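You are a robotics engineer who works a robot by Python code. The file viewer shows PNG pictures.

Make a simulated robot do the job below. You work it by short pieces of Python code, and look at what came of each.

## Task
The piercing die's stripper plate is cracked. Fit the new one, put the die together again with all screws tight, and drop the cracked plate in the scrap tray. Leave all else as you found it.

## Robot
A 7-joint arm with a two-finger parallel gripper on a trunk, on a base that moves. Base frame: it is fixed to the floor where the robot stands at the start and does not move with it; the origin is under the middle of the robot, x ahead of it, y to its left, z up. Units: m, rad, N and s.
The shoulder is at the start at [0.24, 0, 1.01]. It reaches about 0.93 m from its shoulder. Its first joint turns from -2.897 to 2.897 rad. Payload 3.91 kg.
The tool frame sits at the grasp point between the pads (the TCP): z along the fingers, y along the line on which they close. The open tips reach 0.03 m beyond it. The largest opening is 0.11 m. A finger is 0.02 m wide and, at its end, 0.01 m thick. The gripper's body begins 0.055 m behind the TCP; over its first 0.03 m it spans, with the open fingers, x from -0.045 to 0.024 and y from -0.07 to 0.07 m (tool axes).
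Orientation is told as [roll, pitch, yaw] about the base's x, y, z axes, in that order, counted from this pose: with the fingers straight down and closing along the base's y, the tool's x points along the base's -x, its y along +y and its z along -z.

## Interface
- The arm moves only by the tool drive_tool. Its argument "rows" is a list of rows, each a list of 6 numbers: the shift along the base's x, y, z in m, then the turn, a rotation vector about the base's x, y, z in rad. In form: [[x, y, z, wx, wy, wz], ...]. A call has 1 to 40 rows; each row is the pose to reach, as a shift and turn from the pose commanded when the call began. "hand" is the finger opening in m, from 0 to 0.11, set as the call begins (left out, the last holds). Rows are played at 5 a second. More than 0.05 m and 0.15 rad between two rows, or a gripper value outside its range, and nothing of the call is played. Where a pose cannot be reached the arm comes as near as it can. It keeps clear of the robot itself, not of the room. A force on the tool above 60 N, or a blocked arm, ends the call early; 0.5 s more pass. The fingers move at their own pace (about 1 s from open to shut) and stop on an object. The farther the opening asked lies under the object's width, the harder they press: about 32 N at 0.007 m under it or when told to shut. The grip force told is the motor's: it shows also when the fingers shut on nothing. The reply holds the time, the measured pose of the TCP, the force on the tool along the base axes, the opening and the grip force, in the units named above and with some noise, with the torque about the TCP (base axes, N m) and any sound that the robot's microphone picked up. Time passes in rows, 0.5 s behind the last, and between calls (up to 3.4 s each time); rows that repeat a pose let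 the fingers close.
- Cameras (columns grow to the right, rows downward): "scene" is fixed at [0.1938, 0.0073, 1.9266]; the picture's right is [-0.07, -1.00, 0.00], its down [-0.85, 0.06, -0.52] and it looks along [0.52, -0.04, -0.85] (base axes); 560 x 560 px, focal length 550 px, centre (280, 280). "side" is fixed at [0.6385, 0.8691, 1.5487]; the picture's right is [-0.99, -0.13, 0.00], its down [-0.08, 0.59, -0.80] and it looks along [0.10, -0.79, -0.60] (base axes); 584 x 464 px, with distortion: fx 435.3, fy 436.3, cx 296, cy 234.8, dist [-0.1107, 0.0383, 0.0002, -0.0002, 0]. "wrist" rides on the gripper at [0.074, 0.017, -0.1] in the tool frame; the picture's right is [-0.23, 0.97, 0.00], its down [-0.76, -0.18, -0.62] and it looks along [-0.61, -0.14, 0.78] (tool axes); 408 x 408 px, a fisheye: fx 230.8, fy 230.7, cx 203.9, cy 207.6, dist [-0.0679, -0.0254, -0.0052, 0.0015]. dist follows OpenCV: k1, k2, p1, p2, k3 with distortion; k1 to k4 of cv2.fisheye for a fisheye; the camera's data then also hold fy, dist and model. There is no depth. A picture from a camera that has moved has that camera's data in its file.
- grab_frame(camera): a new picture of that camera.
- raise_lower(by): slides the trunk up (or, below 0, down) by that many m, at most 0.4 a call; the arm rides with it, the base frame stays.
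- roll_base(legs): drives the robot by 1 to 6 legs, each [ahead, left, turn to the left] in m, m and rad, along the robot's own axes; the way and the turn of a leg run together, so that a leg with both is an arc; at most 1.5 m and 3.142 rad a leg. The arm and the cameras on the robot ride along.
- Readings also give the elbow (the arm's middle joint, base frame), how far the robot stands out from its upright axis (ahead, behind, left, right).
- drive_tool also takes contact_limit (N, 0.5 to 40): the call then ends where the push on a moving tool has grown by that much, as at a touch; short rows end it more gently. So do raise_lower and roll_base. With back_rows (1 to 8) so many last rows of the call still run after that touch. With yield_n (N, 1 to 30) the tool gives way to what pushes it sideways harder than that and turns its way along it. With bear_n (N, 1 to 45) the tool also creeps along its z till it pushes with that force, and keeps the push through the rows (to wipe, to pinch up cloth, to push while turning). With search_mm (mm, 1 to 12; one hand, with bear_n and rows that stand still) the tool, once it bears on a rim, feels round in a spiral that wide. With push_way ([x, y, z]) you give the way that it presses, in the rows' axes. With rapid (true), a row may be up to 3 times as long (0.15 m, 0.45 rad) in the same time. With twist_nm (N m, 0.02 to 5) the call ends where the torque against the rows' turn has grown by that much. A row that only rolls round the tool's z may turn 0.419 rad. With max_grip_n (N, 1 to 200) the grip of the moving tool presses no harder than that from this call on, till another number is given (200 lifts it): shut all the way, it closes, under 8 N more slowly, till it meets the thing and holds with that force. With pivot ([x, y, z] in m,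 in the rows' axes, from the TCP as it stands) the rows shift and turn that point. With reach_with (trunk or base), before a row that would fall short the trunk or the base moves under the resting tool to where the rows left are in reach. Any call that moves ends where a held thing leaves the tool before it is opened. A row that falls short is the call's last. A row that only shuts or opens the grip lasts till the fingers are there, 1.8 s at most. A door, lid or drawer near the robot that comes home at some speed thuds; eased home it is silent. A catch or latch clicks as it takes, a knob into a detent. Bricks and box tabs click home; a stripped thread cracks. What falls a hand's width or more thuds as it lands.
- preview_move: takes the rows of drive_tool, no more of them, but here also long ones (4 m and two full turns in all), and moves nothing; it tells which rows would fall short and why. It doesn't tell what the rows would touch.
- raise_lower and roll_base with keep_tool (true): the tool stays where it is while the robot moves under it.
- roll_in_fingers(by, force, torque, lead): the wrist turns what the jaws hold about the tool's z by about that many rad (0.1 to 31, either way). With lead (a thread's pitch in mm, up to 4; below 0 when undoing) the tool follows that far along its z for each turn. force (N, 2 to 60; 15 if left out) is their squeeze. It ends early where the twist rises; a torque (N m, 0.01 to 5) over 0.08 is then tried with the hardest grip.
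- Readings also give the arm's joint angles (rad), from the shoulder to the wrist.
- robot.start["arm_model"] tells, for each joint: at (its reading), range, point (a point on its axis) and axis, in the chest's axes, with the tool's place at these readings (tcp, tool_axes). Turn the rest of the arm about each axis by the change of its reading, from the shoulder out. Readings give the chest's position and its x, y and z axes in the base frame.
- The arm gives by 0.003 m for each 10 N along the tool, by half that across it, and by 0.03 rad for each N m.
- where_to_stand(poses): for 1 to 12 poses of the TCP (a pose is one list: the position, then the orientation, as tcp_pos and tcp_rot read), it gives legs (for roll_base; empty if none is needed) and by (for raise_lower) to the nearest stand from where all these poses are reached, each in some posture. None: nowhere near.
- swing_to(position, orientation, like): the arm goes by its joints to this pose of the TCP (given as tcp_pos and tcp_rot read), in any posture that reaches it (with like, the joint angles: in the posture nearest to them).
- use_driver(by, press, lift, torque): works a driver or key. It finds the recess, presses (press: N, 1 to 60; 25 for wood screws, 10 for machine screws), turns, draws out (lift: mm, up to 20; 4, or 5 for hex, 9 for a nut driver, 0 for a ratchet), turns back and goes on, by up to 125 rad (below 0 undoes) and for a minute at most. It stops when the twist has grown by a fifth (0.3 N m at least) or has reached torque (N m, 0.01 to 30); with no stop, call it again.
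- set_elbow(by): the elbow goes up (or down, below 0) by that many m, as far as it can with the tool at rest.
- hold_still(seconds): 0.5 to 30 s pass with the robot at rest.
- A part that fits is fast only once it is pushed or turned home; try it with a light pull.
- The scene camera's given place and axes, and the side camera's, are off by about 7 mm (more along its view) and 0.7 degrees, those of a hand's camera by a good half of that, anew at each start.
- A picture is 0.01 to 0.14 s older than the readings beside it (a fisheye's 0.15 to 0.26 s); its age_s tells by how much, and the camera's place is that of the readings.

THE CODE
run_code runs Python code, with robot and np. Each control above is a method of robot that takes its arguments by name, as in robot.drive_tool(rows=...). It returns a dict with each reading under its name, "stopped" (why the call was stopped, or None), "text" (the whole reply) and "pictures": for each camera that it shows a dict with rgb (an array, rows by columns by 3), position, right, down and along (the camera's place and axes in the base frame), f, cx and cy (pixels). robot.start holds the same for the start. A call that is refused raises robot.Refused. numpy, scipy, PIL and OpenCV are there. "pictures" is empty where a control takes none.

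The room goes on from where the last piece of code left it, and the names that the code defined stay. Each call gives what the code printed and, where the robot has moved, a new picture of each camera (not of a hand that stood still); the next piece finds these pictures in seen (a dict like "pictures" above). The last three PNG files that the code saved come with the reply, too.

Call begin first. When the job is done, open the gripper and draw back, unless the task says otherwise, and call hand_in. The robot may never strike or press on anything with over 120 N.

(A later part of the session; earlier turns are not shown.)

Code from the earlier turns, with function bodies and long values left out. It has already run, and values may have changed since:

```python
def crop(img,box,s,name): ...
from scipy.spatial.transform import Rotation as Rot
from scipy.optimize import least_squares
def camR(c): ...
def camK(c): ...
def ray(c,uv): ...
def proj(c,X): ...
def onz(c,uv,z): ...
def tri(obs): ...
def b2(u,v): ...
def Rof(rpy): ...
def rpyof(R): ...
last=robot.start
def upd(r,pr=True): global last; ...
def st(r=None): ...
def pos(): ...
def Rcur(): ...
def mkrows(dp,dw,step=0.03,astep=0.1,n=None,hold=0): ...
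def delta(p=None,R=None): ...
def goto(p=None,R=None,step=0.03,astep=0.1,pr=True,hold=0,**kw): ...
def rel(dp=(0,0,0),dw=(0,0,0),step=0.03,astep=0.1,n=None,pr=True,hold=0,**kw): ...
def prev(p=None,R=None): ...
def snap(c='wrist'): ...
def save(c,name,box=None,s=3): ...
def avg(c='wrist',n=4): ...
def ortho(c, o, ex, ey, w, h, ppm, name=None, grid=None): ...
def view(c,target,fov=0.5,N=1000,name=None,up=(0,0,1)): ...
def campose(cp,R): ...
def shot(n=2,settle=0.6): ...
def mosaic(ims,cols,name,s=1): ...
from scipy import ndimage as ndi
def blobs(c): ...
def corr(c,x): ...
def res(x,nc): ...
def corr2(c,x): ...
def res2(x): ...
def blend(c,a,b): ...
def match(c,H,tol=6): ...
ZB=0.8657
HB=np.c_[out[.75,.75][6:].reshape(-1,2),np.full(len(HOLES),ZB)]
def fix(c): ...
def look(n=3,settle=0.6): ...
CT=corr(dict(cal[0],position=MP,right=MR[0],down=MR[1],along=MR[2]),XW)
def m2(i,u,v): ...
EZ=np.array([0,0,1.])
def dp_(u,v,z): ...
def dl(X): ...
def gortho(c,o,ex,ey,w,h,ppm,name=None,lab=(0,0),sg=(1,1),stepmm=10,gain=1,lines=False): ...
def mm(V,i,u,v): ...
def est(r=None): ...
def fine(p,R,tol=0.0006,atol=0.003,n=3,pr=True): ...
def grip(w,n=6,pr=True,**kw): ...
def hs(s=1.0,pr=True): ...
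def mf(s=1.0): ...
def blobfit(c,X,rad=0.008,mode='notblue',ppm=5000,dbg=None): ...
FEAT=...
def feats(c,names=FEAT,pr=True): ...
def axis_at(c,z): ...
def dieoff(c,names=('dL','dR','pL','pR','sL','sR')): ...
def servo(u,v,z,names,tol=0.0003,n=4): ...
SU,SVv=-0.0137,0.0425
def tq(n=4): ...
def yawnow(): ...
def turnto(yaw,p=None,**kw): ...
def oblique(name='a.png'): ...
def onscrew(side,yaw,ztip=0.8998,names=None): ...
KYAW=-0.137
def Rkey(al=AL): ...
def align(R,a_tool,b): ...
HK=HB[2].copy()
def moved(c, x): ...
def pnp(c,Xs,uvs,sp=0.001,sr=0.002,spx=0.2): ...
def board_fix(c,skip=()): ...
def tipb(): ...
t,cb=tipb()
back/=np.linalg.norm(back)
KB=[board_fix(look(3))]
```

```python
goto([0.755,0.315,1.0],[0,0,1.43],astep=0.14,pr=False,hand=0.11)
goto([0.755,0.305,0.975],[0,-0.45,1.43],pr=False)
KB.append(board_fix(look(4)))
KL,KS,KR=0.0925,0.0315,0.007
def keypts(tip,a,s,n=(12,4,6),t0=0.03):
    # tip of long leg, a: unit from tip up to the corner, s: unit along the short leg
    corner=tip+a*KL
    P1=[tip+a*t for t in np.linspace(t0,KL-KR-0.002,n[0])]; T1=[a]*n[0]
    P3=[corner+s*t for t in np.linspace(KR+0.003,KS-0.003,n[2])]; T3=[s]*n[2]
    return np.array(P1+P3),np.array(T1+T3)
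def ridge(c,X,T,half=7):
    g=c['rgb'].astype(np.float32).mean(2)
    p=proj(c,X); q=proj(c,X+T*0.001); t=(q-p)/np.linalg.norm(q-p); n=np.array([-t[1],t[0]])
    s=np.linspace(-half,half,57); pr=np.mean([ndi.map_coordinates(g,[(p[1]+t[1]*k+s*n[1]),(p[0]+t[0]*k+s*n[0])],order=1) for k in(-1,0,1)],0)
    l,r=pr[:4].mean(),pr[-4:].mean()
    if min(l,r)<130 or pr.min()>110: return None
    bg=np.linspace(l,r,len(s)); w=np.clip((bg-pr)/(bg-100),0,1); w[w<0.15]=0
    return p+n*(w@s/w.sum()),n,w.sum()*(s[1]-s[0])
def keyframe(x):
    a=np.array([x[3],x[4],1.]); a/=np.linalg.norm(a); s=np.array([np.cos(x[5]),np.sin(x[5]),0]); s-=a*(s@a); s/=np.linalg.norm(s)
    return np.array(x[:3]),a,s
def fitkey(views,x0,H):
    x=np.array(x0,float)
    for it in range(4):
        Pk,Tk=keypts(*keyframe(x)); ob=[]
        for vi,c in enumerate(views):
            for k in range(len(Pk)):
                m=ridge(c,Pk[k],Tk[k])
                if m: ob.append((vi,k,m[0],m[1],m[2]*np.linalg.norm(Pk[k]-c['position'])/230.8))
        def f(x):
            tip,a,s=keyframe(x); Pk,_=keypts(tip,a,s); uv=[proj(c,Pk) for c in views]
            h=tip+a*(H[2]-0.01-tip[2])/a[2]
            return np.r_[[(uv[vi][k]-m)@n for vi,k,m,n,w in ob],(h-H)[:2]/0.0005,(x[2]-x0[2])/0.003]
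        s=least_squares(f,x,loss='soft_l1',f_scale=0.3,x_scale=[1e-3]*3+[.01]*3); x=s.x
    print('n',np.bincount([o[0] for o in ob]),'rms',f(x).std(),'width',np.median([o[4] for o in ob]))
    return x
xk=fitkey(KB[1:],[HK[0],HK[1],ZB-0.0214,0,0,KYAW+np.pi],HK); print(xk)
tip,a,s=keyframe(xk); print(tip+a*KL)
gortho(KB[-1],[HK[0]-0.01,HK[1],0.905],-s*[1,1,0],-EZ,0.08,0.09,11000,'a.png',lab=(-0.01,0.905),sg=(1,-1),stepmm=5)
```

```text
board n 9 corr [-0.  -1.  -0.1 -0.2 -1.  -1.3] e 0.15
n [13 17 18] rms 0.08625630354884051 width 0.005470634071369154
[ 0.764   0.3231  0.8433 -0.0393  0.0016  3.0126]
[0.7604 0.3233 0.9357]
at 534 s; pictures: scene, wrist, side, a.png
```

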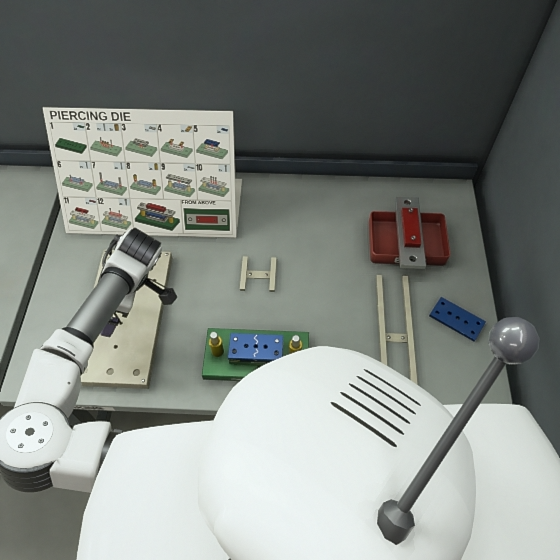

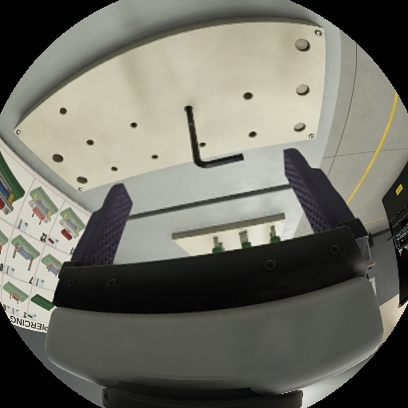

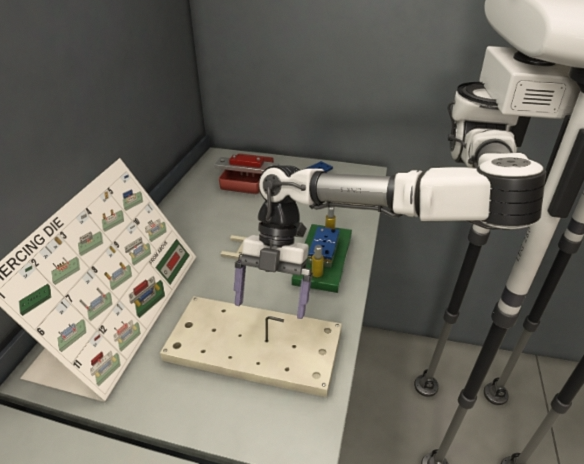

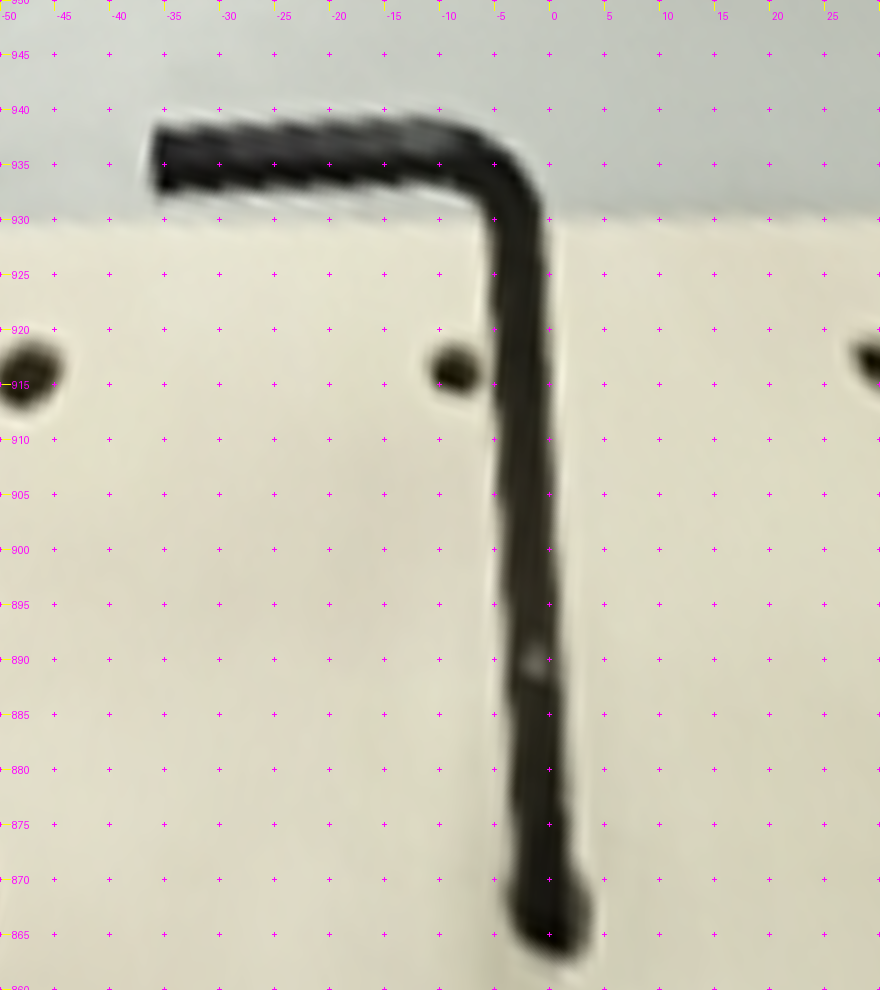

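```python
def keygrasp(xk,xo=0.005,zo=0.0):
    tip,a,s=keyframe(xk); zt=-a; xt=-s; yt=np.cross(zt,xt); R=np.c_[xt,yt,zt]
    corner=tip+a*(KL+0.0005)
    return corner-R@np.array([xo,0,zo]),R
def bservo(p,R,fixer,tol=0.0004,n=4,lim=4):
    for i in range(n):
        c=fixer(look(2)); e=p-c['tcp']; dw=Rot.from_matrix(R@c['R'].T).as_rotvec()
        print('  err',np.round(e*1000,2),np.round(dw*1000,1))
        if np.linalg.norm(e)<tol and np.linalg.norm(dw)<0.006: break
        if i<n-1: rel(e*0.8,dw*0.7*(np.abs(dw)>0.003),pr=False)
    return c
pg,Rg=keygrasp(xk); print(pg,rpyof(Rg))
goto([0.755,0.315,1.0],[0,0,1.43],pr=False)
goto(pg-Rg[:,2]*0.06,Rg,astep=0.14,hand=0.022,pr=False)
goto(pg-Rg[:,2]*0.04,Rg,pr=False)
bservo(pg-Rg[:,2]*0.04,Rg,board_fix,tol=0.001,n=3)
rel(Rg[:,2]*0.04,step=0.004,contact_limit=3)
c=bservo(pg,Rg,board_fix,tol=0.0005,n=4); save(c,'a.png')
```

```text
[0.7554 0.3239 0.936 ] [-0.0034  0.0392  3.0125]
board n 7 corr [ 1.2 -0.1 -0.8 -0.   0.  -0.7] e 0.24
  err [0.91 0.79 0.76] [1.2 5.7 6.2]
board n 7 corr [ 0.1  0.3  0.5  0.4 -0.2 -0.1] e 0.25
  err [ 0.38 -0.08 -0.36] [ 1.4 -5.2 -3.4]
board n 7 corr [ 0.2 -0.1 -0.1  0.3 -0.1 -0. ] e 0.19
  err [-0.11  0.66  0.26] [2.8 4.6 5.6]
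t 543.7 pos [0.7563, 0.323, 0.9355] rot [0.0, 0.044, 3.007] F [1.1, 0.4, 0.5] T [0.0, 0.02, -0.02] w 0.0221 g 0.0 stop: None
   >> joints allow a turn about the tool's z of: [2.967, -2.967]
board n 6 corr [-0.2 -0.2  0.1  0.3  0.5 -0.3] e 0.30
  err [-0.6   0.76  0.33] [2.7 3.9 5.8]
board n 6 corr [ 1.6 -0.4 -0.1  0.4 -0.1  0.8] e 0.35
  err [-0.7  -0.29  0.28] [ 2.5 -4.5 -4.2]
board n 6 corr [ 0.5 -0.3  0.3  0.4  0.1 -0.7] e 0.32
  err [ 0.39  0.76 -0.68] [1.7 4.5 5.2]
board n 6 corr [ 0.4  0.1 -0.5  0.2  0.3  0.2] e 0.30
  err [ 0.29 -0.34  0.29] [-0.3 -4.5 -2.7]
at 548 s; pictures: scene, wrist, side, a.png
```

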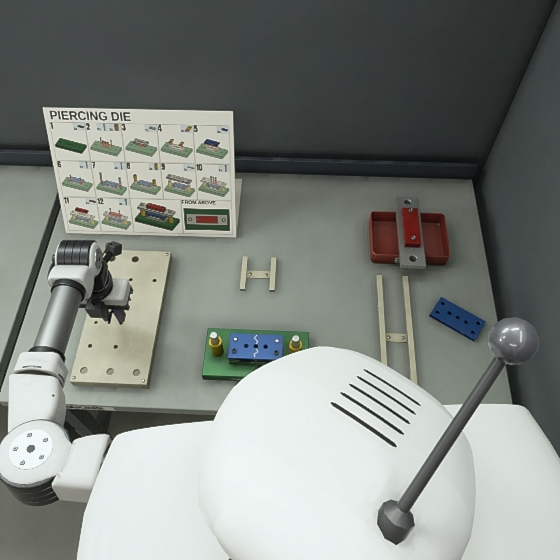

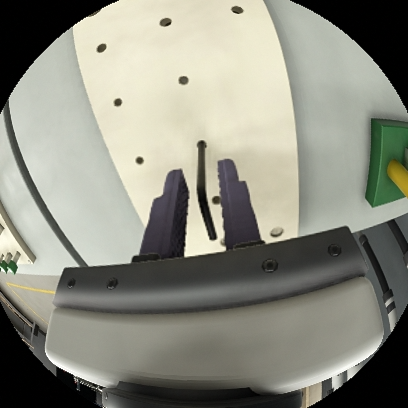

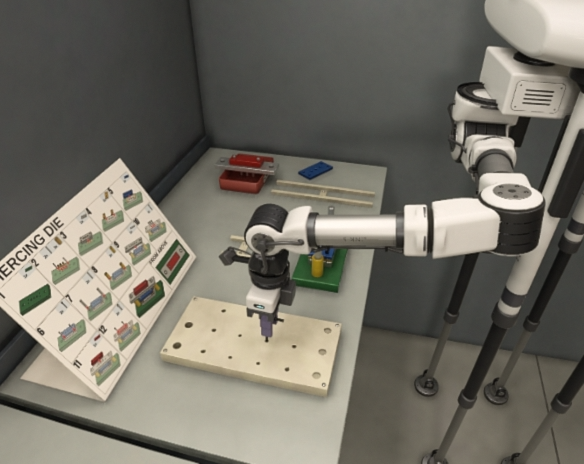

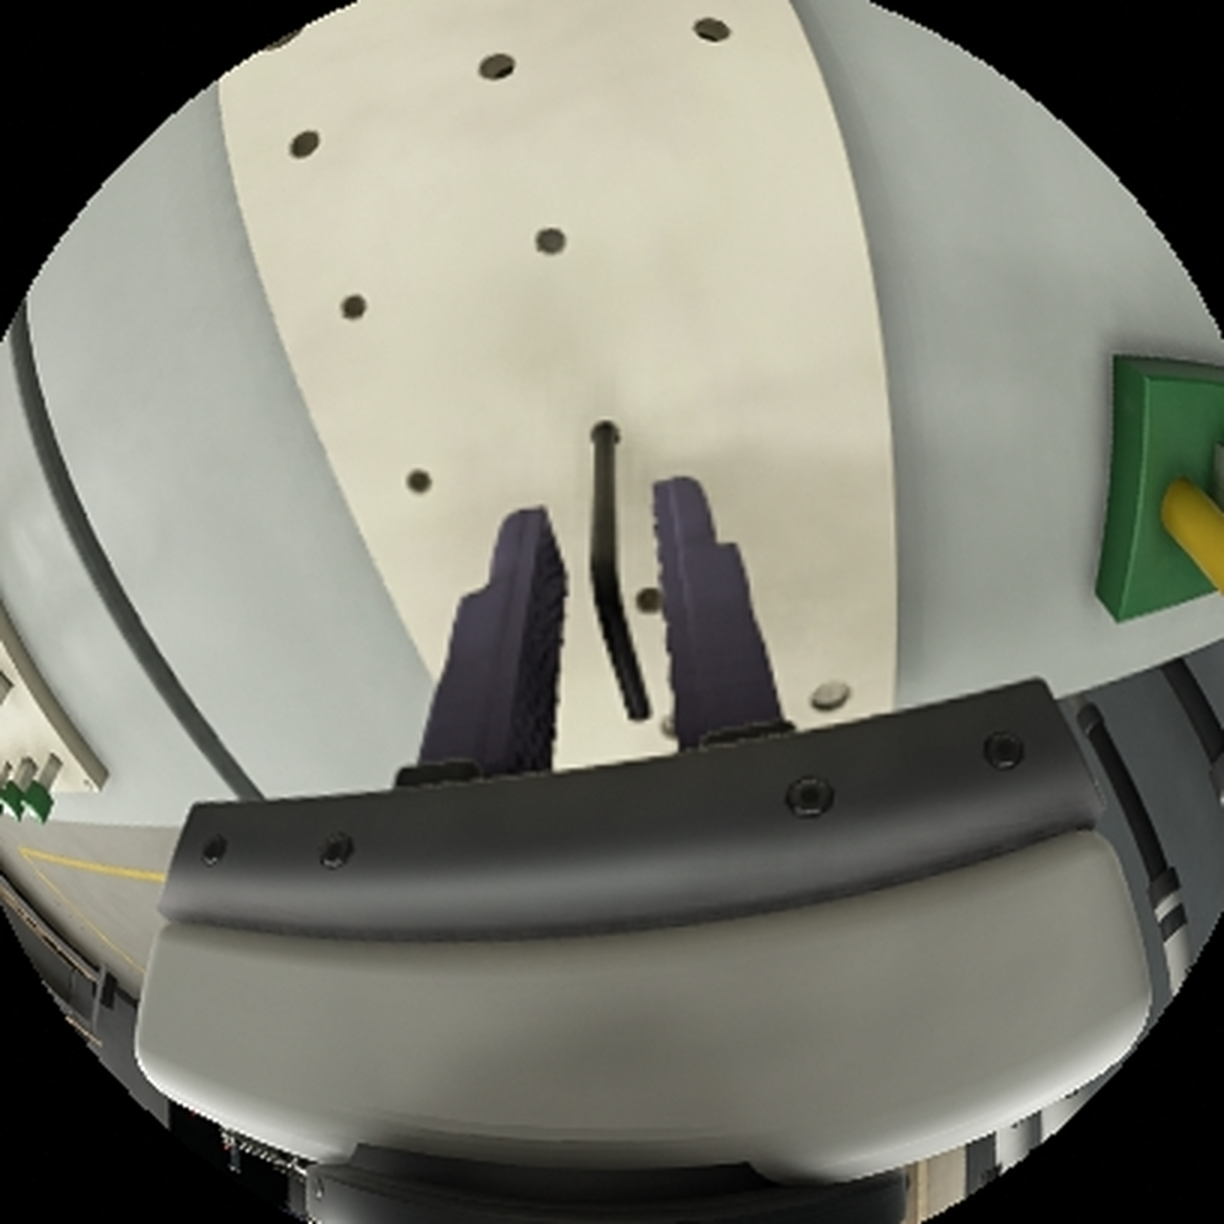

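```python
grip(0.0,8,max_grip_n=6,pr=False); grip(0.0,5,max_grip_n=200)
c=board_fix(look(2)); tip,a,s=keyframe(xk); kt0=(tip-c['tcp'])@c['R']; print(kt0, a@c['R'])
rel(a*0.03,step=0.002,contact_limit=6)
rel((0,0,0.01),pr=False)
goto(np.array([0.79,0.29,0.975]),[0,0,3.01],pr=False)
c=board_fix(look(4)); save(c,'a.png',(170,110,240,200),12)
rel((0,0,-0.012),step=0.003,contact_limit=2.5,pr=False)
rel((0,0,-0.01),step=0.0006,contact_limit=2.5); print(mf())
c=board_fix(look(4)); print(c['tcp'],(ZB-c['tcp'][2])); ctipt=c
rel((0,0,0.01),pr=False)
print(proj(CT,kt0))
```

```text
t 551.7 pos [0.7545, 0.3237, 0.9365] rot [-0.003, 0.035, 3.015] F [0.6, -0.2, 0.3] T [0.03, -0.01, 0.02] w 0.0044 g 32.2 stop: None
   >> mean force: [0.06, -0.04, -0.1]
   >> joints allow a turn about the tool's z of: [2.967, -2.967]
board n 6 corr [ 0.5  0.1 -0.6 -0.1 -0.  -0.2] e 0.26
[0.0056 0.0001 0.0926] [-0.0042  0.0004 -1.    ]
t 555.7 pos [0.7542, 0.3253, 0.9676] rot [-0.003, 0.035, 3.015] F [-0.3, 0.3, 0.0] T [-0.02, 0.01, 0.02] w 0.0044 g 32.1 stop: None
   >> joints allow a turn about the tool's z of: [2.967, -2.967]
board n 9 corr [ 0.1 -1.8 -0.1 -0.6  0.2  0.3] e 0.17
t 561.8 pos [0.7911, 0.2904, 0.9578] rot [0.001, 0.006, 3.006] F [0.7, -0.2, 0.5] T [-0.01, 0.0, -0.01] w 0.0044 g 31.8 stop: stopped in row 12: the force on the tool changed by as much as was asked; the commanded pose now lies on the row's line, as far along as the tool got
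   >> joints allow a turn about the tool's z of: [2.967, -2.967]
   >> stopped in row 12: the force on the tool changed by as much as was asked; the commanded pose now lies on the row's line, as far along as the tool got
[-0.08  0.09  0.06]
board n 9 corr [-0.6 -0.6  0.  -0.6  0.1  0.5] e 0.26
[0.7902 0.2898 0.9579] -0.09218944916416627
[201.387  135.4093]
at 564 s; pictures: scene, wrist, side, a.png
```

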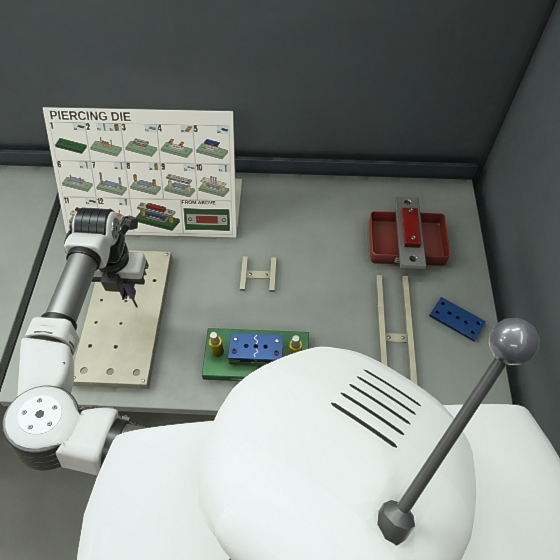

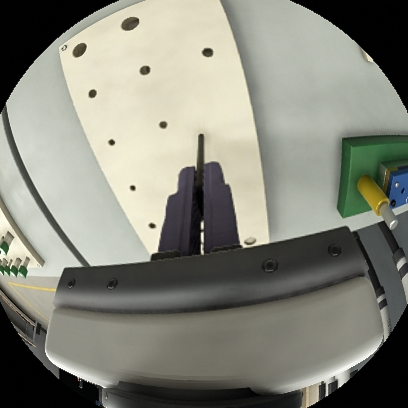

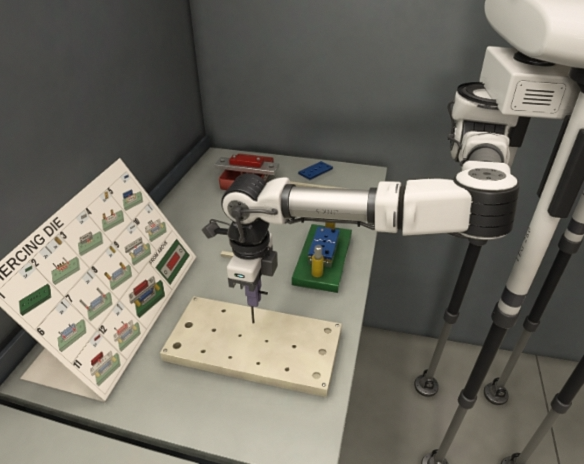

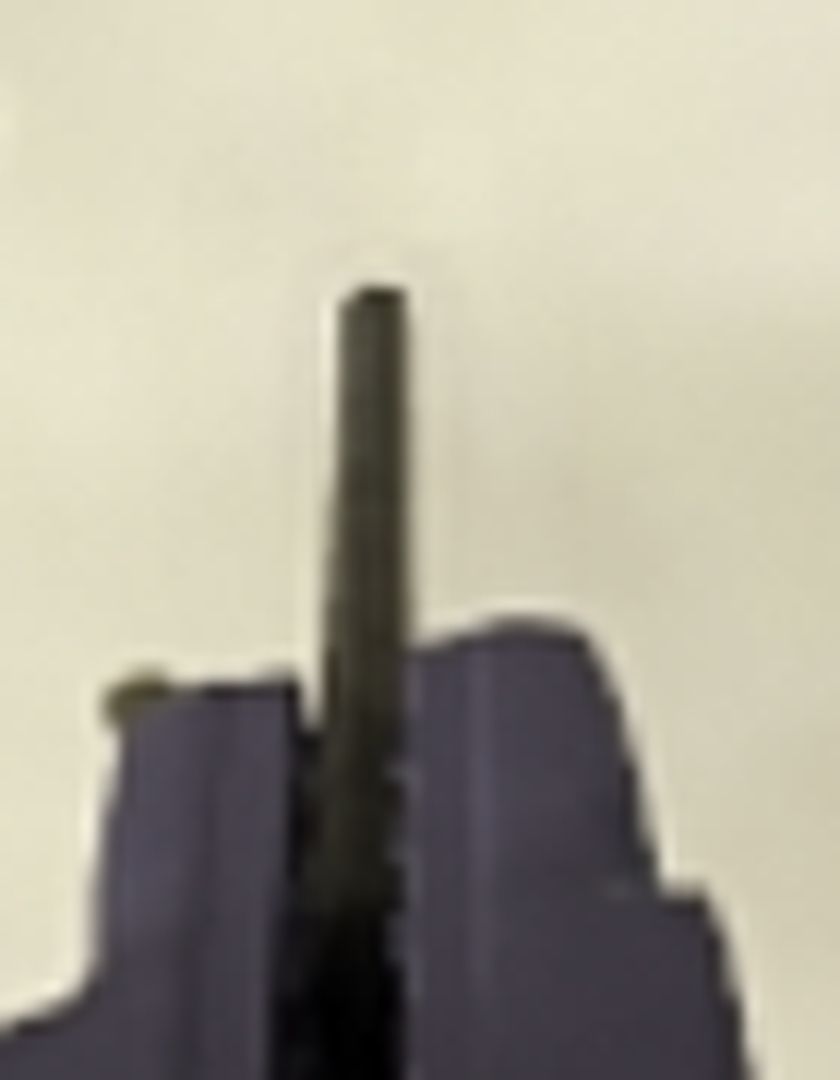

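```python
kt=np.array([0.0052,-0.0003,0.0920])
def ktip_from_img(c,guess):
    # refine x,y of the tip in the tool frame from the ridge of the shank
    cc=dict(CT,rgb=c['rgb']); 
    return [ (ridge(cc,guess-np.array([0,0,d]),np.array([0,0,1.])) or [None])[0]-proj(CT,guess-np.array([0,0,d])) for d in (0.004,0.012,0.02,0.03)]
print(ktip_from_img(ctipt,kt))
FEAT.update(sL=(-0.0137,0.0425,0.9017),sR=(-0.0137,-0.0425,0.9017),dL=(0.0139,0.0425,0.8998),dR=(0.0139,-0.0425,0.8998),pL=(0,0.0199,0.899),pR=(0,-0.0197,0.899))
def mkfix(names,pr=False):
    def fx(c):
        Xs=np.array([dp_(*FEAT[n]) for n in names]); uv=np.array([proj(c,blobfit(c,X)[0]) for X in Xs])
        o,x,e=pnp(c,Xs,uv,sp=0.0008,sr=0.0015,spx=0.25)
        if pr or e>0.7: print('die corr',np.round(x*1000,1),'e %.2f'%e)
        return o
    return fx
ZH=0.9043
def tipservo(target,fixer,toolpt,tol=0.0004,n=5,zfix=True):
    for i in range(n):
        c=fixer(look(2)); e=target-(c['tcp']+c['R']@toolpt)
        print('  tip err',np.round(e*1000,2),last['tcp_rot'])
        if np.linalg.norm(e[:2])<tol and abs(e[2])<0.001: break
        if i<n-1: rel(e*0.8,pr=False)
    return c
rel((0,0,0.11),pr=False)
Rw=Rof([0,0,1.45]); SLp=dp_(SU,0.0425,ZH); SRp=dp_(SU,-0.0425,ZH)
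goto(SLp+[0,0,0.075]-Rw@kt,Rw,astep=0.14,pr=False)
goto(SLp+[0,0,0.012]-Rw@kt,Rw,step=0.01,contact_limit=3)
fxL=mkfix(('dL','dR','pL','pR','sR'),True)
c=tipservo(SLp+[0,0,0.005],fxL,kt); save(c,'a.png',(150,60,250,180),9)
```

```text
[array([-0.1538, -0.0037]), array([-0.0558, -0.0013]), array([-0.1009, -0.0024]), array([-0.2463, -0.0058])]
t 571.0 pos [0.6646, 0.0804, 1.0079] rot [-0.002, 0.003, 1.45] F [-0.3, -0.2, -0.5] T [0.05, 0.0, 0.0] w 0.0044 g 32.1 stop: None
   >> joints allow a turn about the tool's z of: [2.094, -2.618]
die corr [ 0.1 -0.8 -0.4 -0.1 -0.  -0.5] e 0.25
  tip err [-0.65  1.02 -6.53] [-0.002, 0.003, 1.45]
die corr [ 0.4 -1.1 -0.1 -0.2 -0.1 -0.4] e 0.17
  tip err [-0.82  0.42 -1.41] [-0.002, 0.002, 1.45]
die corr [ 0.1 -0.5  0.3 -0.1 -0.1 -0.4] e 0.22
  tip err [-0.92  0.41  0.  ] [-0.002, 0.002, 1.45]
die corr [-0.7 -0.2 -0.5  0.   0.2 -0.7] e 0.19
  tip err [ 0.11  0.45 -0.35] [-0.002, 0.003, 1.45]
die corr [ 0.9 -0.1 -0.3  0.1 -0.2 -0.2] e 0.29
  tip err [ 0.11 -0.67 -0.36] [-0.002, 0.002, 1.45]
at 576 s; pictures: scene, wrist, side, a.png
```

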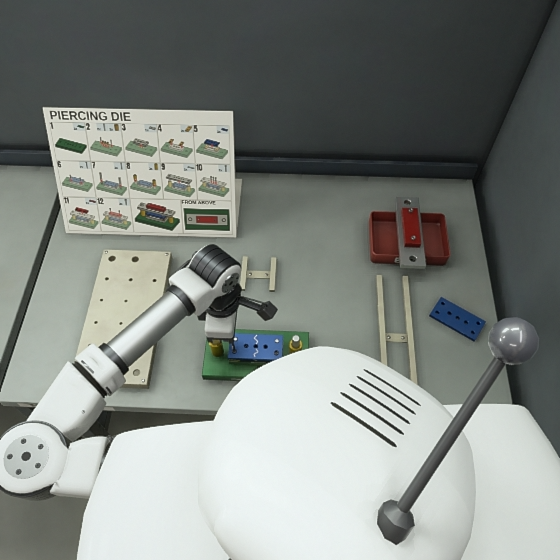

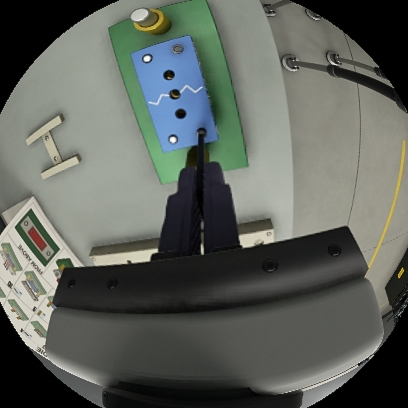

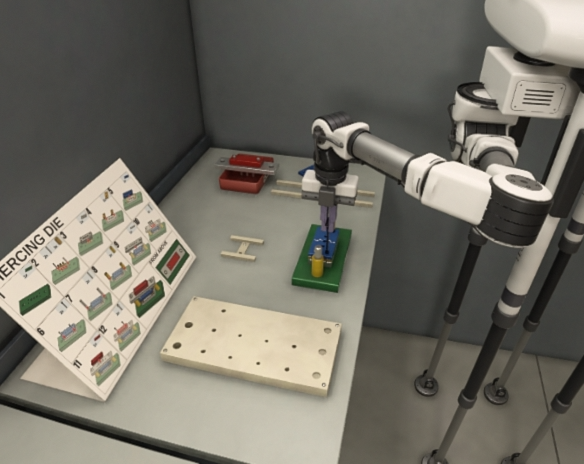

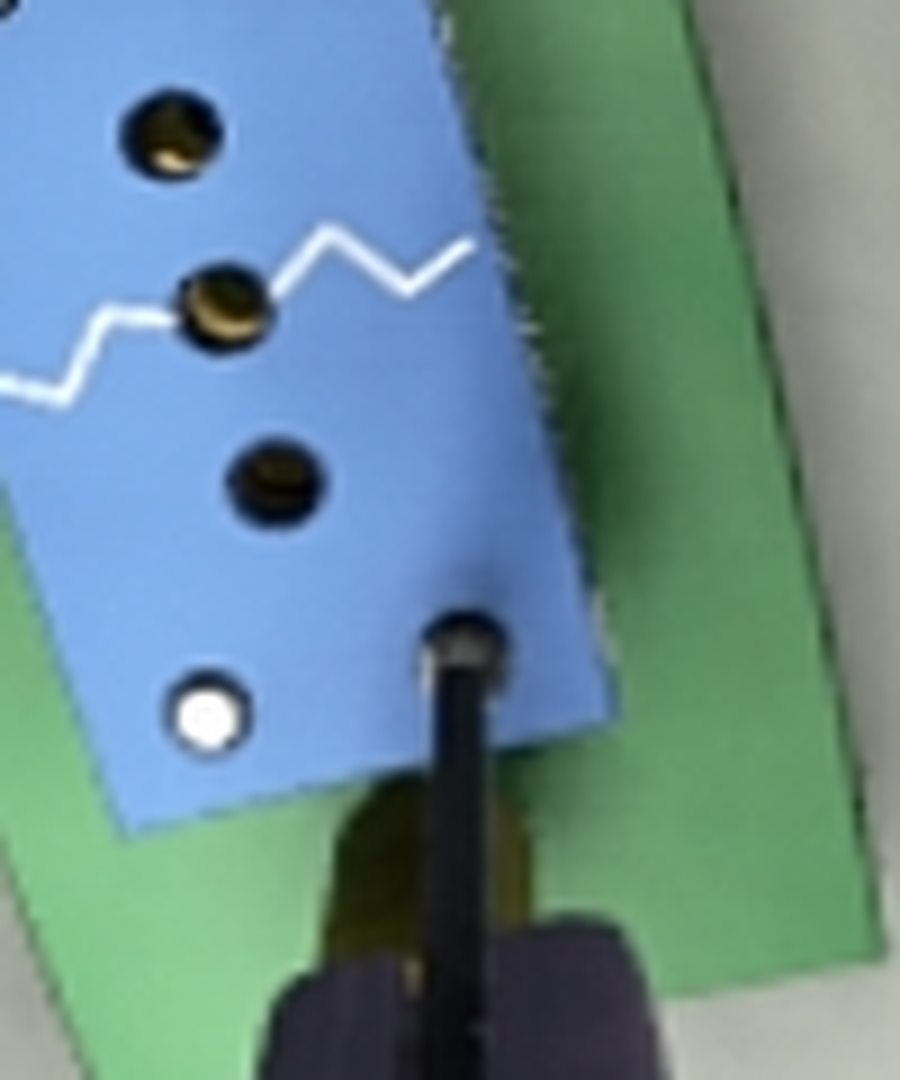

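```python
r=upd(robot.use_driver(by=-2.0,press=10,lift=5,torque=2.0)); print(r['text'])
c=fxL(look(3)); save(c,'a.png'); print((c['tcp']+c['R']@kt-SLp)*1000)
```

```text
t 594.1 pos [0.661, 0.0781, 0.9925] rot [-0.018, -0.048, 1.62] F [-0.1, 1.8, 0.6] T [0.08, 0.05, -0.1] w 0.0045 g 32.4 stop: the grip bears no more twist
   >> turned: -0.052
   >> stopped: the grip bears no more twist
time_s: 594.1
tcp_pos: [0.661, 0.0781, 0.9925]
tcp_rot: [-0.018, -0.048, 1.62]
contact_force: [-0.1, 1.8, 0.6]
torque: [0.08, 0.05, -0.1]
width: 0.0045
grip_force: 32.4
joint angles: [-1.548, 1.728, 1.489, 2.391, 1.449, 1.538, 0.675]
elbow: [0.3937, 0.3141, 1.213]
trunk travel left (down, up): [-0.669, 0.014]
robot x, y, heading: [0.1108, -0.0394, 0.003]
stands out: [0.607, 0.34, 0.427, 0.34]
chest position: [0.2508, -0.0408, 1.1528]
chest axes: [[1.0, 0.0006, 0.0001], [-0.0006, 1.0, -0.0001], [-0.0001, 0.0001, 1.0]]
turned: -0.052
stopped: the grip bears no more twist
die corr [ 0.3 -0.4 -0.2 -0.  -0.1 -0.5] e 0.16
[-0.2618  1.8757 -3.9669]
at 595 s; pictures: scene, wrist, side, a.png
```

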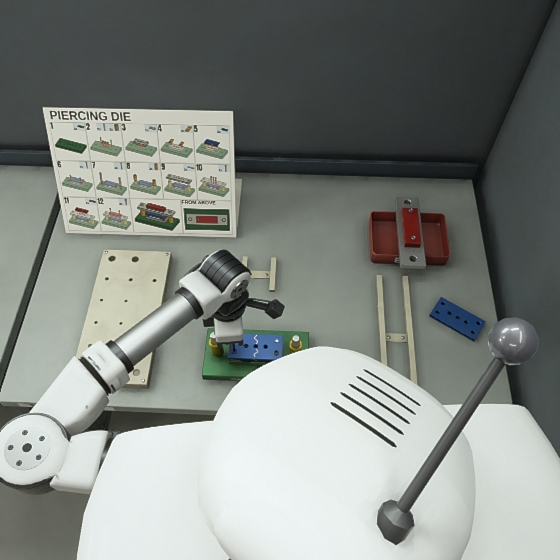

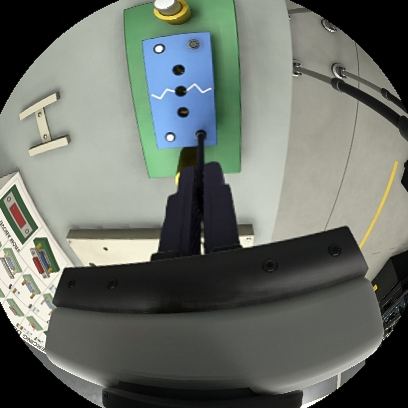

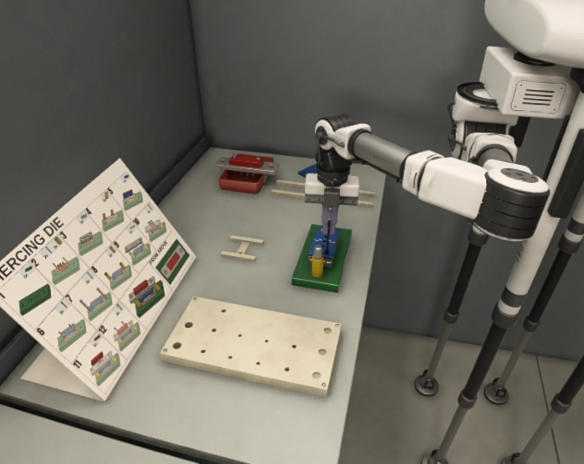

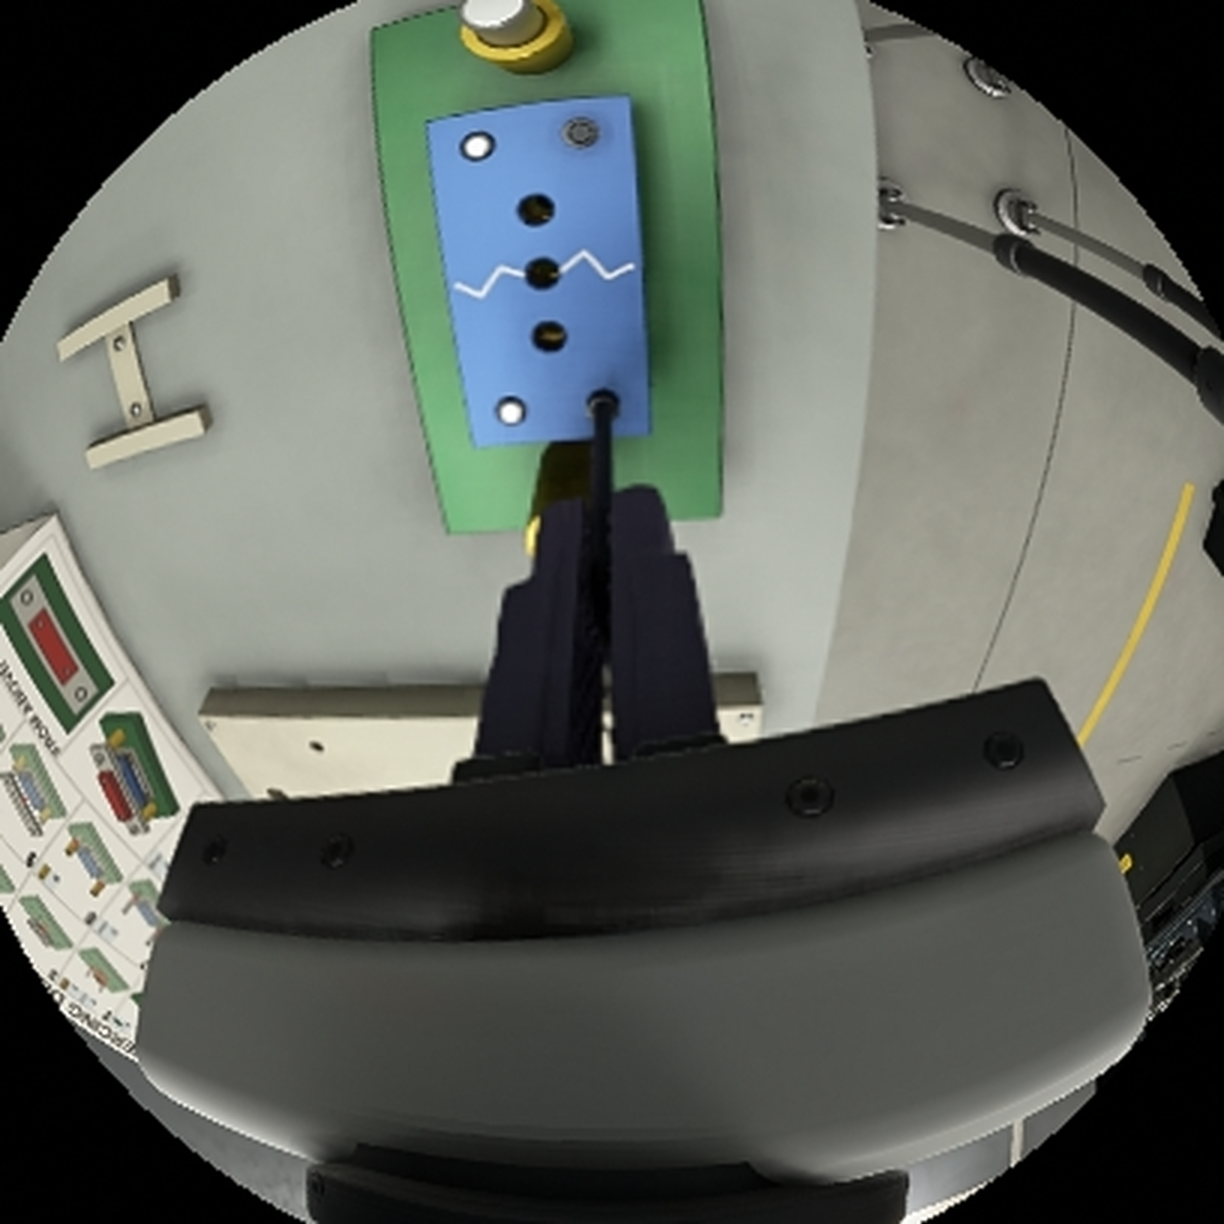

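```python
kt1=(SLp+[0,0,-0.0035]-c['tcp'])@c['R']; print(kt1)
kd1=kt1-np.array([0.0052,0,0.012]); kd1/=np.linalg.norm(kd1); print(kd1,c['R']@kd1)
Rn=align(c['R'],kd1,-EZ); dw=Rot.from_matrix(Rn@c['R'].T).as_rotvec()
upd(robot.drive_tool(rows=mkrows((0,0,0),dw,n=4),pivot=list(Rcur()@kt1)))
print(tq(2))
def twist(da,ktp,n=1,**kw):
    return upd(robot.drive_tool(rows=mkrows((0,0,0),(0,0,da),n=n),pivot=list(Rcur()@ktp),**kw),False)
def tipT(r,ktp):
    return np.array(r['torque'])-np.cross(Rof(r['tcp_rot'])@ktp,np.array(r['contact_force']))
for i in range(8):
    r=twist(0.03,kt1); print(r['tcp_rot'],r['torque'],r['contact_force'],r['width'],r['grip_force'],r['stopped'],[l for l in r['text'].split('\n') if 'sound' in l])
    if r['width']>0.007 or abs(r['torque'][2])>1.2: break
```

```text
[ 0.0071 -0.0005  0.0914]
[ 0.0234 -0.006   0.9997] [ 0.0217  0.0276 -0.9994]
t 595.6 pos [0.6637, 0.0809, 0.993] rot [0.001, -0.02, 1.625] F [-0.6, 1.2, 0.8] T [0.05, 0.06, -0.05] w 0.0044 g 31.8 stop: None
   >> joints allow a turn about the tool's z of: [2.269, -3.142]
(array([ 0.005,  0.125, -0.06 ]), array([-0.73, -0.04, -0.66]))
[0.001, -0.018, 1.647] [0.1, 0.1, -0.17] [-0.1, 0.1, -0.9] 0.0044 32.0 None []
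[0.007, -0.019, 1.677] [0.08, 0.14, -0.35] [0.4, -0.1, -0.3] 0.0045 32.8 None []
[0.002, -0.02, 1.707] [0.15, 0.24, -0.5] [0.5, -0.2, 0.5] 0.0047 31.8 None []
[0.003, -0.015, 1.743] [0.11, 0.19, -0.51] [0.4, -1.4, -0.5] 0.005 31.8 None []
[0.002, -0.016, 1.768] [0.08, 0.28, -0.53] [1.5, -0.9, 0.2] 0.0054 31.4 None []
[0.001, -0.018, 1.799] [0.07, 0.29, -0.54] [1.6, -1.4, -0.4] 0.0058 32.1 None []
[0.0, -0.019, 1.828] [0.06, 0.25, -0.56] [0.9, -0.4, 0.3] 0.006 32.0 None []
[0.0, -0.02, 1.856] [0.06, 0.3, -0.56] [1.5, -0.5, 0.1] 0.0063 32.2 None []
at 601 s; pictures: scene, wrist, side
```

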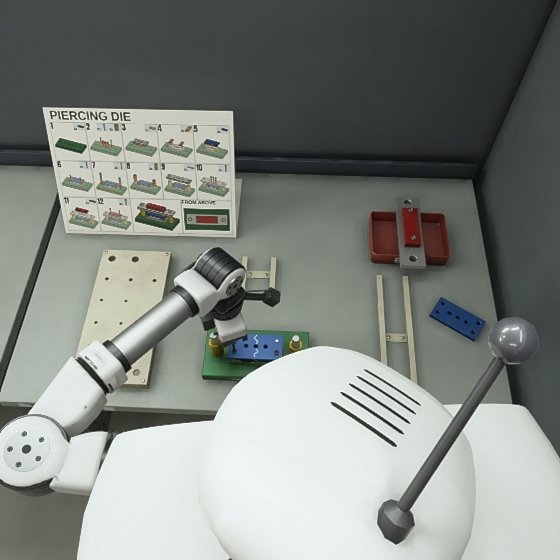

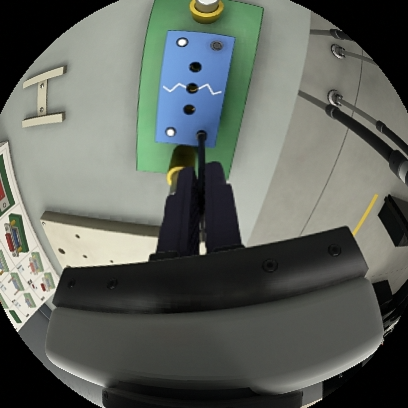

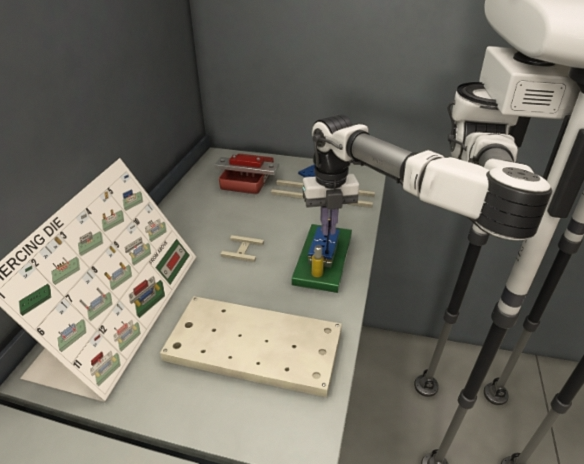

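```python
twist(-0.18,kt1,n=4); st()
for i in range(4):
    T,f=tq(2); print(T,f,last['width'])
    if T[2]>-0.04: break
    twist(-0.02,kt1)
rel((0,0,0.012),step=0.001,contact_limit=10)
rel((0,0,0.06),step=0.01,pr=False)
goto([0.79,0.29,1.05],[0,0,3.01],astep=0.14,pr=False)
goto([0.79,0.29,0.97],[0,0,3.01],step=0.015,contact_limit=3,pr=False)
c=board_fix(look(4)); save(c,'a.png',(170,110,240,200),12)
rel((0,0,-0.016),step=0.0008,contact_limit=2.5); c=board_fix(look(4)); print(ZB-c['tcp'][2]); ctipt=c
rel((0,0,0.01),pr=False)
```

```text
t 601.9 pos [0.6629, 0.08, 0.9918] rot [-0.007, -0.016, 1.693] F [-1.0, -0.7, 0.3] T [-0.09, 0.13, -0.15] w 0.0044 g 32.2 stop: None
   >> joints allow a turn about the tool's z of: [2.269, -2.967]
[-0.07   0.135 -0.11 ] [-0.675 -1.18   0.   ] 0.0044
[-0.155  0.165 -0.07 ] [-1.775 -1.515 -0.235] 0.0044
[-0.095  0.09  -0.03 ] [-1.125 -1.03   0.095] 0.0044
t 608.4 pos [0.6635, 0.081, 1.002] rot [0.001, -0.019, 1.649] F [0.2, 0.5, 0.3] T [0.02, -0.01, 0.01] w 0.0044 g 32.3 stop: None
   >> joints allow a turn about the tool's z of: [2.269, -2.443]
board n 9 corr [ 0.4 -0.2 -0.2 -0.5 -0.4  0.3] e 0.15
t 620.8 pos [0.7903, 0.291, 0.9583] rot [0.003, 0.001, 3.011] F [-0.4, 0.5, 0.4] T [0.0, 0.0, -0.02] w 0.0044 g 31.4 stop: stopped in row 18: the force on the tool changed by as much as was asked; the commanded pose now lies on the row's line, as far along as the tool got
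   >> joints allow a turn about the tool's z of: [2.967, -2.967]
   >> stopped in row 18: the force on the tool changed by as much as was asked; the commanded pose now lies on the row's line, as far along as the tool got
board n 9 corr [ 0.  -0.5 -0.7 -0.6 -0.   0.4] e 0.28
-0.09188402257391237
at 622 s; pictures: scene, wrist, side, a.png
```

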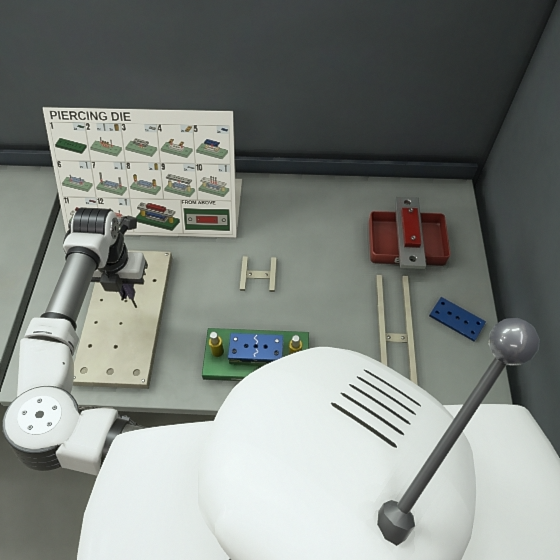

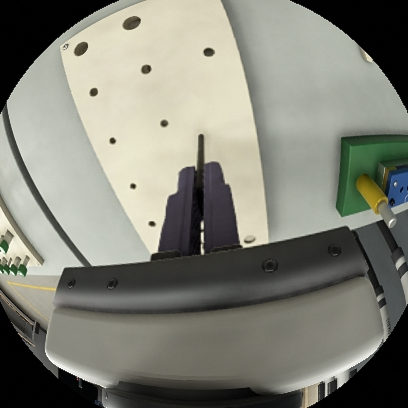

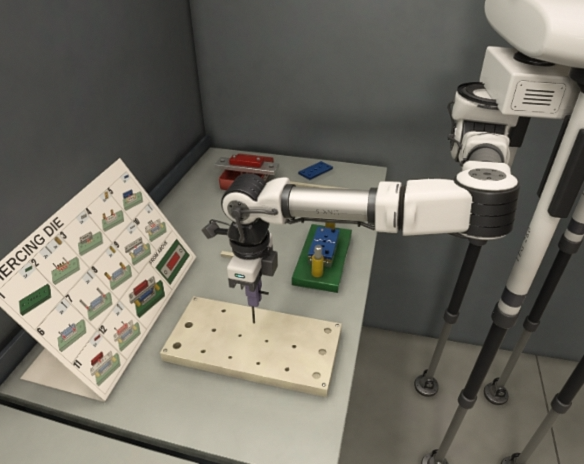

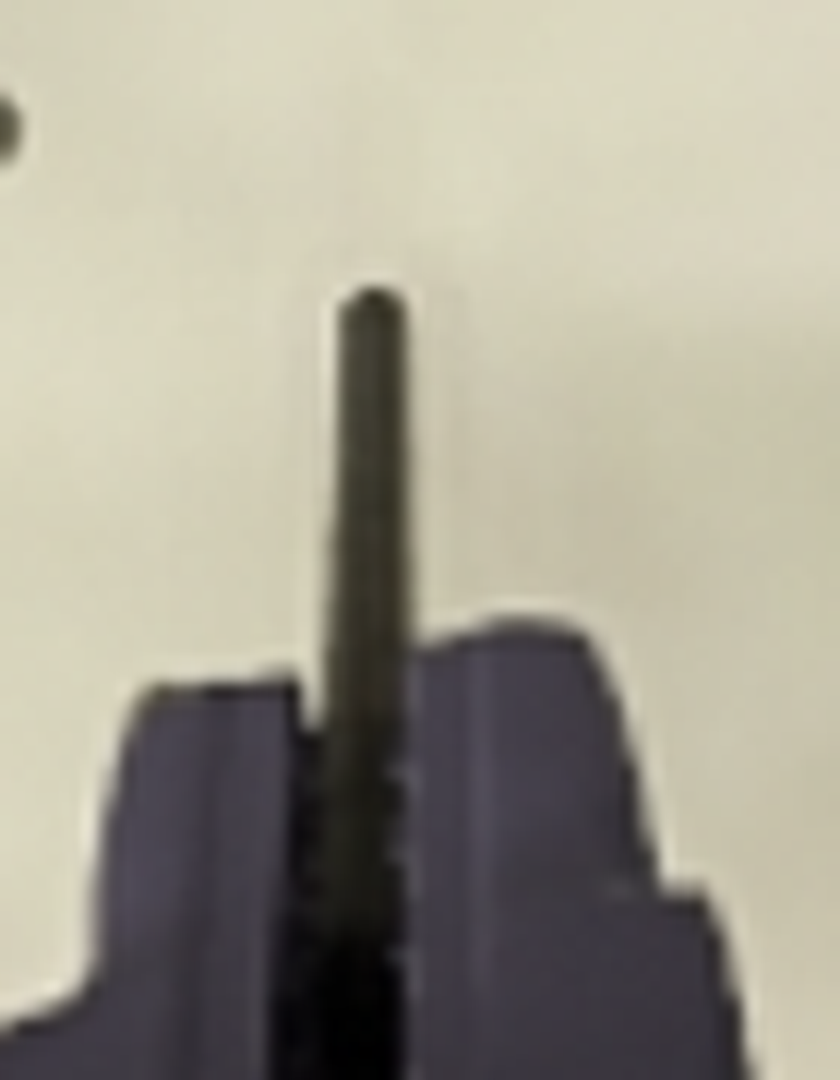

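```python
def quiet_board(c):
    m=match(c,HB,4); return pnp(c,HB[[q[0] for q in m]],np.array([q[1:] for q in m]))[0]
def feed(tp,fixer,H,depth,fz=3.0,fmax=7,nmax=25,step=0.0007,pr=True):
    # press the tool point tp into the hole at H, following the side force
    for i in range(nmax):
        c=fixer(look(1,0.6)); f=np.array(last['mean force']); t=(c['tcp']+c['R']@tp-H)*1000
        if pr: print('   ',np.round(t,2),np.round(f,1))
        if t[2]<-depth*1000: return True
        if f[2]>fmax: rel((0,0,0.0005),pr=False); continue
        rel([f[0]*0.00015,f[1]*0.00015,-step if f[2]<fz else -0.0001],pr=False)
    return False
def tobottom(tp,fixer,H,n=14,lim=3.5,stepz=0.003):
    for i in range(n):
        f=mf(0.6)
        r=rel([f[0]*0.00014,f[1]*0.00014,-stepz],step=0.001,contact_limit=lim,pr=False)
        if r['stopped']:
            c=fixer(look(1)); print('stopped at',(c['tcp']+c['R']@tp-H)*1000,mf(0.6)); return c
    print('no bottom')
kt=np.array([0.0054,-0.0003,0.0919])
Rb=Rof([0,0,0.6])
goto(HK+[0,0,0.015]-Rb@kt,Rb,astep=0.14,pr=False)
tipservo(HK+[0,0,0.002],quiet_board,kt)
ok=feed(kt,quiet_board,HK,0.003)
if ok: tobottom(kt,quiet_board,HK)
```

```text
tip err [ -1.11  -0.35 -12.27] [-0.002, 0.0, 0.6]
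  tip err [-1.26 -0.18 -3.01] [-0.002, 0.0, 0.6]
  tip err [-0.05  0.85  0.12] [-0.002, 0.0, 0.6]
  tip err [-0.22 -0.16 -0.95] [-0.002, 0.0, 0.6]
    [0.2  0.18 2.93] [-0.2  0.  -0.6]
    [0.15 0.11 1.8 ] [ 0.1 -0.  -0.1]
    [0.18 0.12 1.83] [-0.  -0.1 -0.5]
    [0.24 0.16 0.71] [-0.3  0.1 -0.2]
    [ 0.15  0.1  -0.51] [ 0.1 -0.2 -0. ]
    [ 0.13  0.11 -0.46] [-0.1 -0.2 -0.2]
    [ 0.22  0.16 -1.51] [0.1 0.  0.2]
    [-0.41  0.18 -2.55] [ 0.7 -0.2 -0.1]
    [-0.3   0.31 -3.78] [ 0.4 -0.4 -0.2]
stopped at [ -0.3951   0.345  -22.09  ] [ 0.02 -0.1  -0.09]
at 653 s; pictures: scene, wrist, side
```

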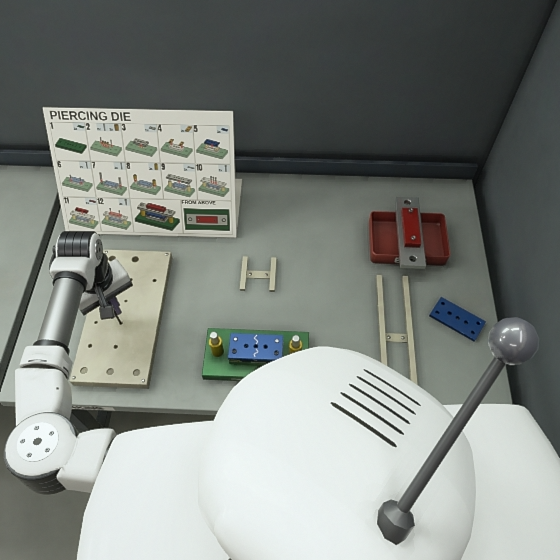

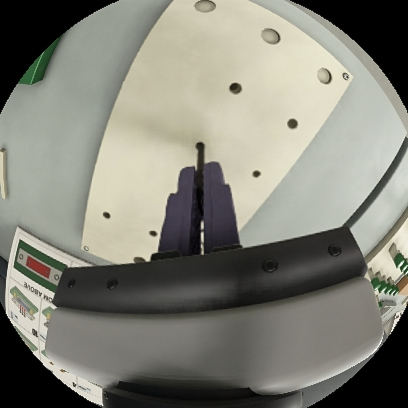

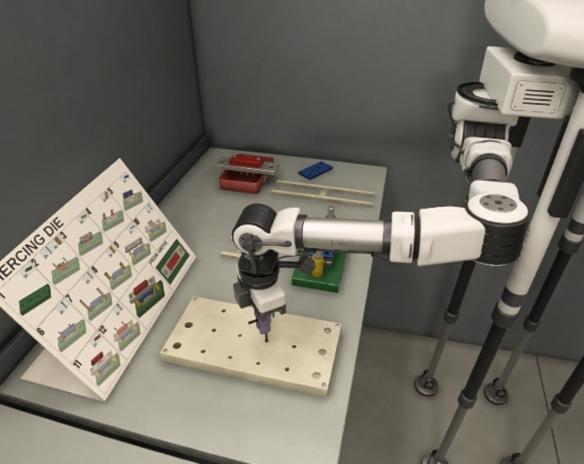

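```python
grip(0.02,5,pr=False); rel((0,0,0.06),step=0.01,contact_limit=4,pr=False)
def keyviews(az):
    V=[]
    for yaw,pit,z in ((az,-0.2,0.99),(az+np.pi/2,-0.4,0.98),(az+np.pi,0,1.0)):
        p=pos()
        if p[2]<0.995: goto([p[0],p[1],1.0],pr=False)
        R=Rof([0,pit,yaw]); d=np.array([np.cos(yaw),np.sin(yaw),0])
        goto(None,[0,0,yaw],astep=0.14,hand=0.11,pr=False)
        goto(np.r_[HK[:2],z]-d*0.02*abs(pit)/0.4,R,astep=0.14,pr=False); V.append(board_fix(look(3)))
    return V
V=keyviews(0.6)
xk=fitkey(V,[HK[0],HK[1],0.8435,0.03*np.cos(0.6),0.03*np.sin(0.6),0.6],HK); print(xk)
BE=np.radians(55)
def wrenchgrasp(xk,g=0.052,zc=0.020):
    tip,a,s=keyframe(xk); zt=-a*np.cos(BE)+s*np.sin(BE); xt=a*np.sin(BE)+s*np.cos(BE); R=np.c_[xt,np.cross(zt,xt),zt]
    return tip+a*(KL-g)-zt*zc,R
pw,Rw=wrenchgrasp(xk); print(pw,rpyof(Rw)); r=prev(pw-Rw[:,2]*0.04+[0,0,0.02],Rw)
mosaic(V,3,'a.png',1.3)
```

```text
board n 10 corr [ 1.   0.7 -0.3  0.2 -1.5  0.7] e 0.14
board n 10 corr [ 0.2 -0.2  0.1 -0.3 -0.5 -0.3] e 0.14
board n 9 corr [ 0.1 -0.8 -0.  -0.1  0.3 -1.2] e 0.19
n [18 18 10] rms 0.4836001057347388 width 0.005478321401369902
[0.7629 0.323  0.8433 0.0415 0.0095 0.5877]
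[0.7514 0.3144 0.8959] [-0.0249  0.92   -2.5736]
every row is in reach
at 671 s; pictures: scene, wrist, side, a.png
```

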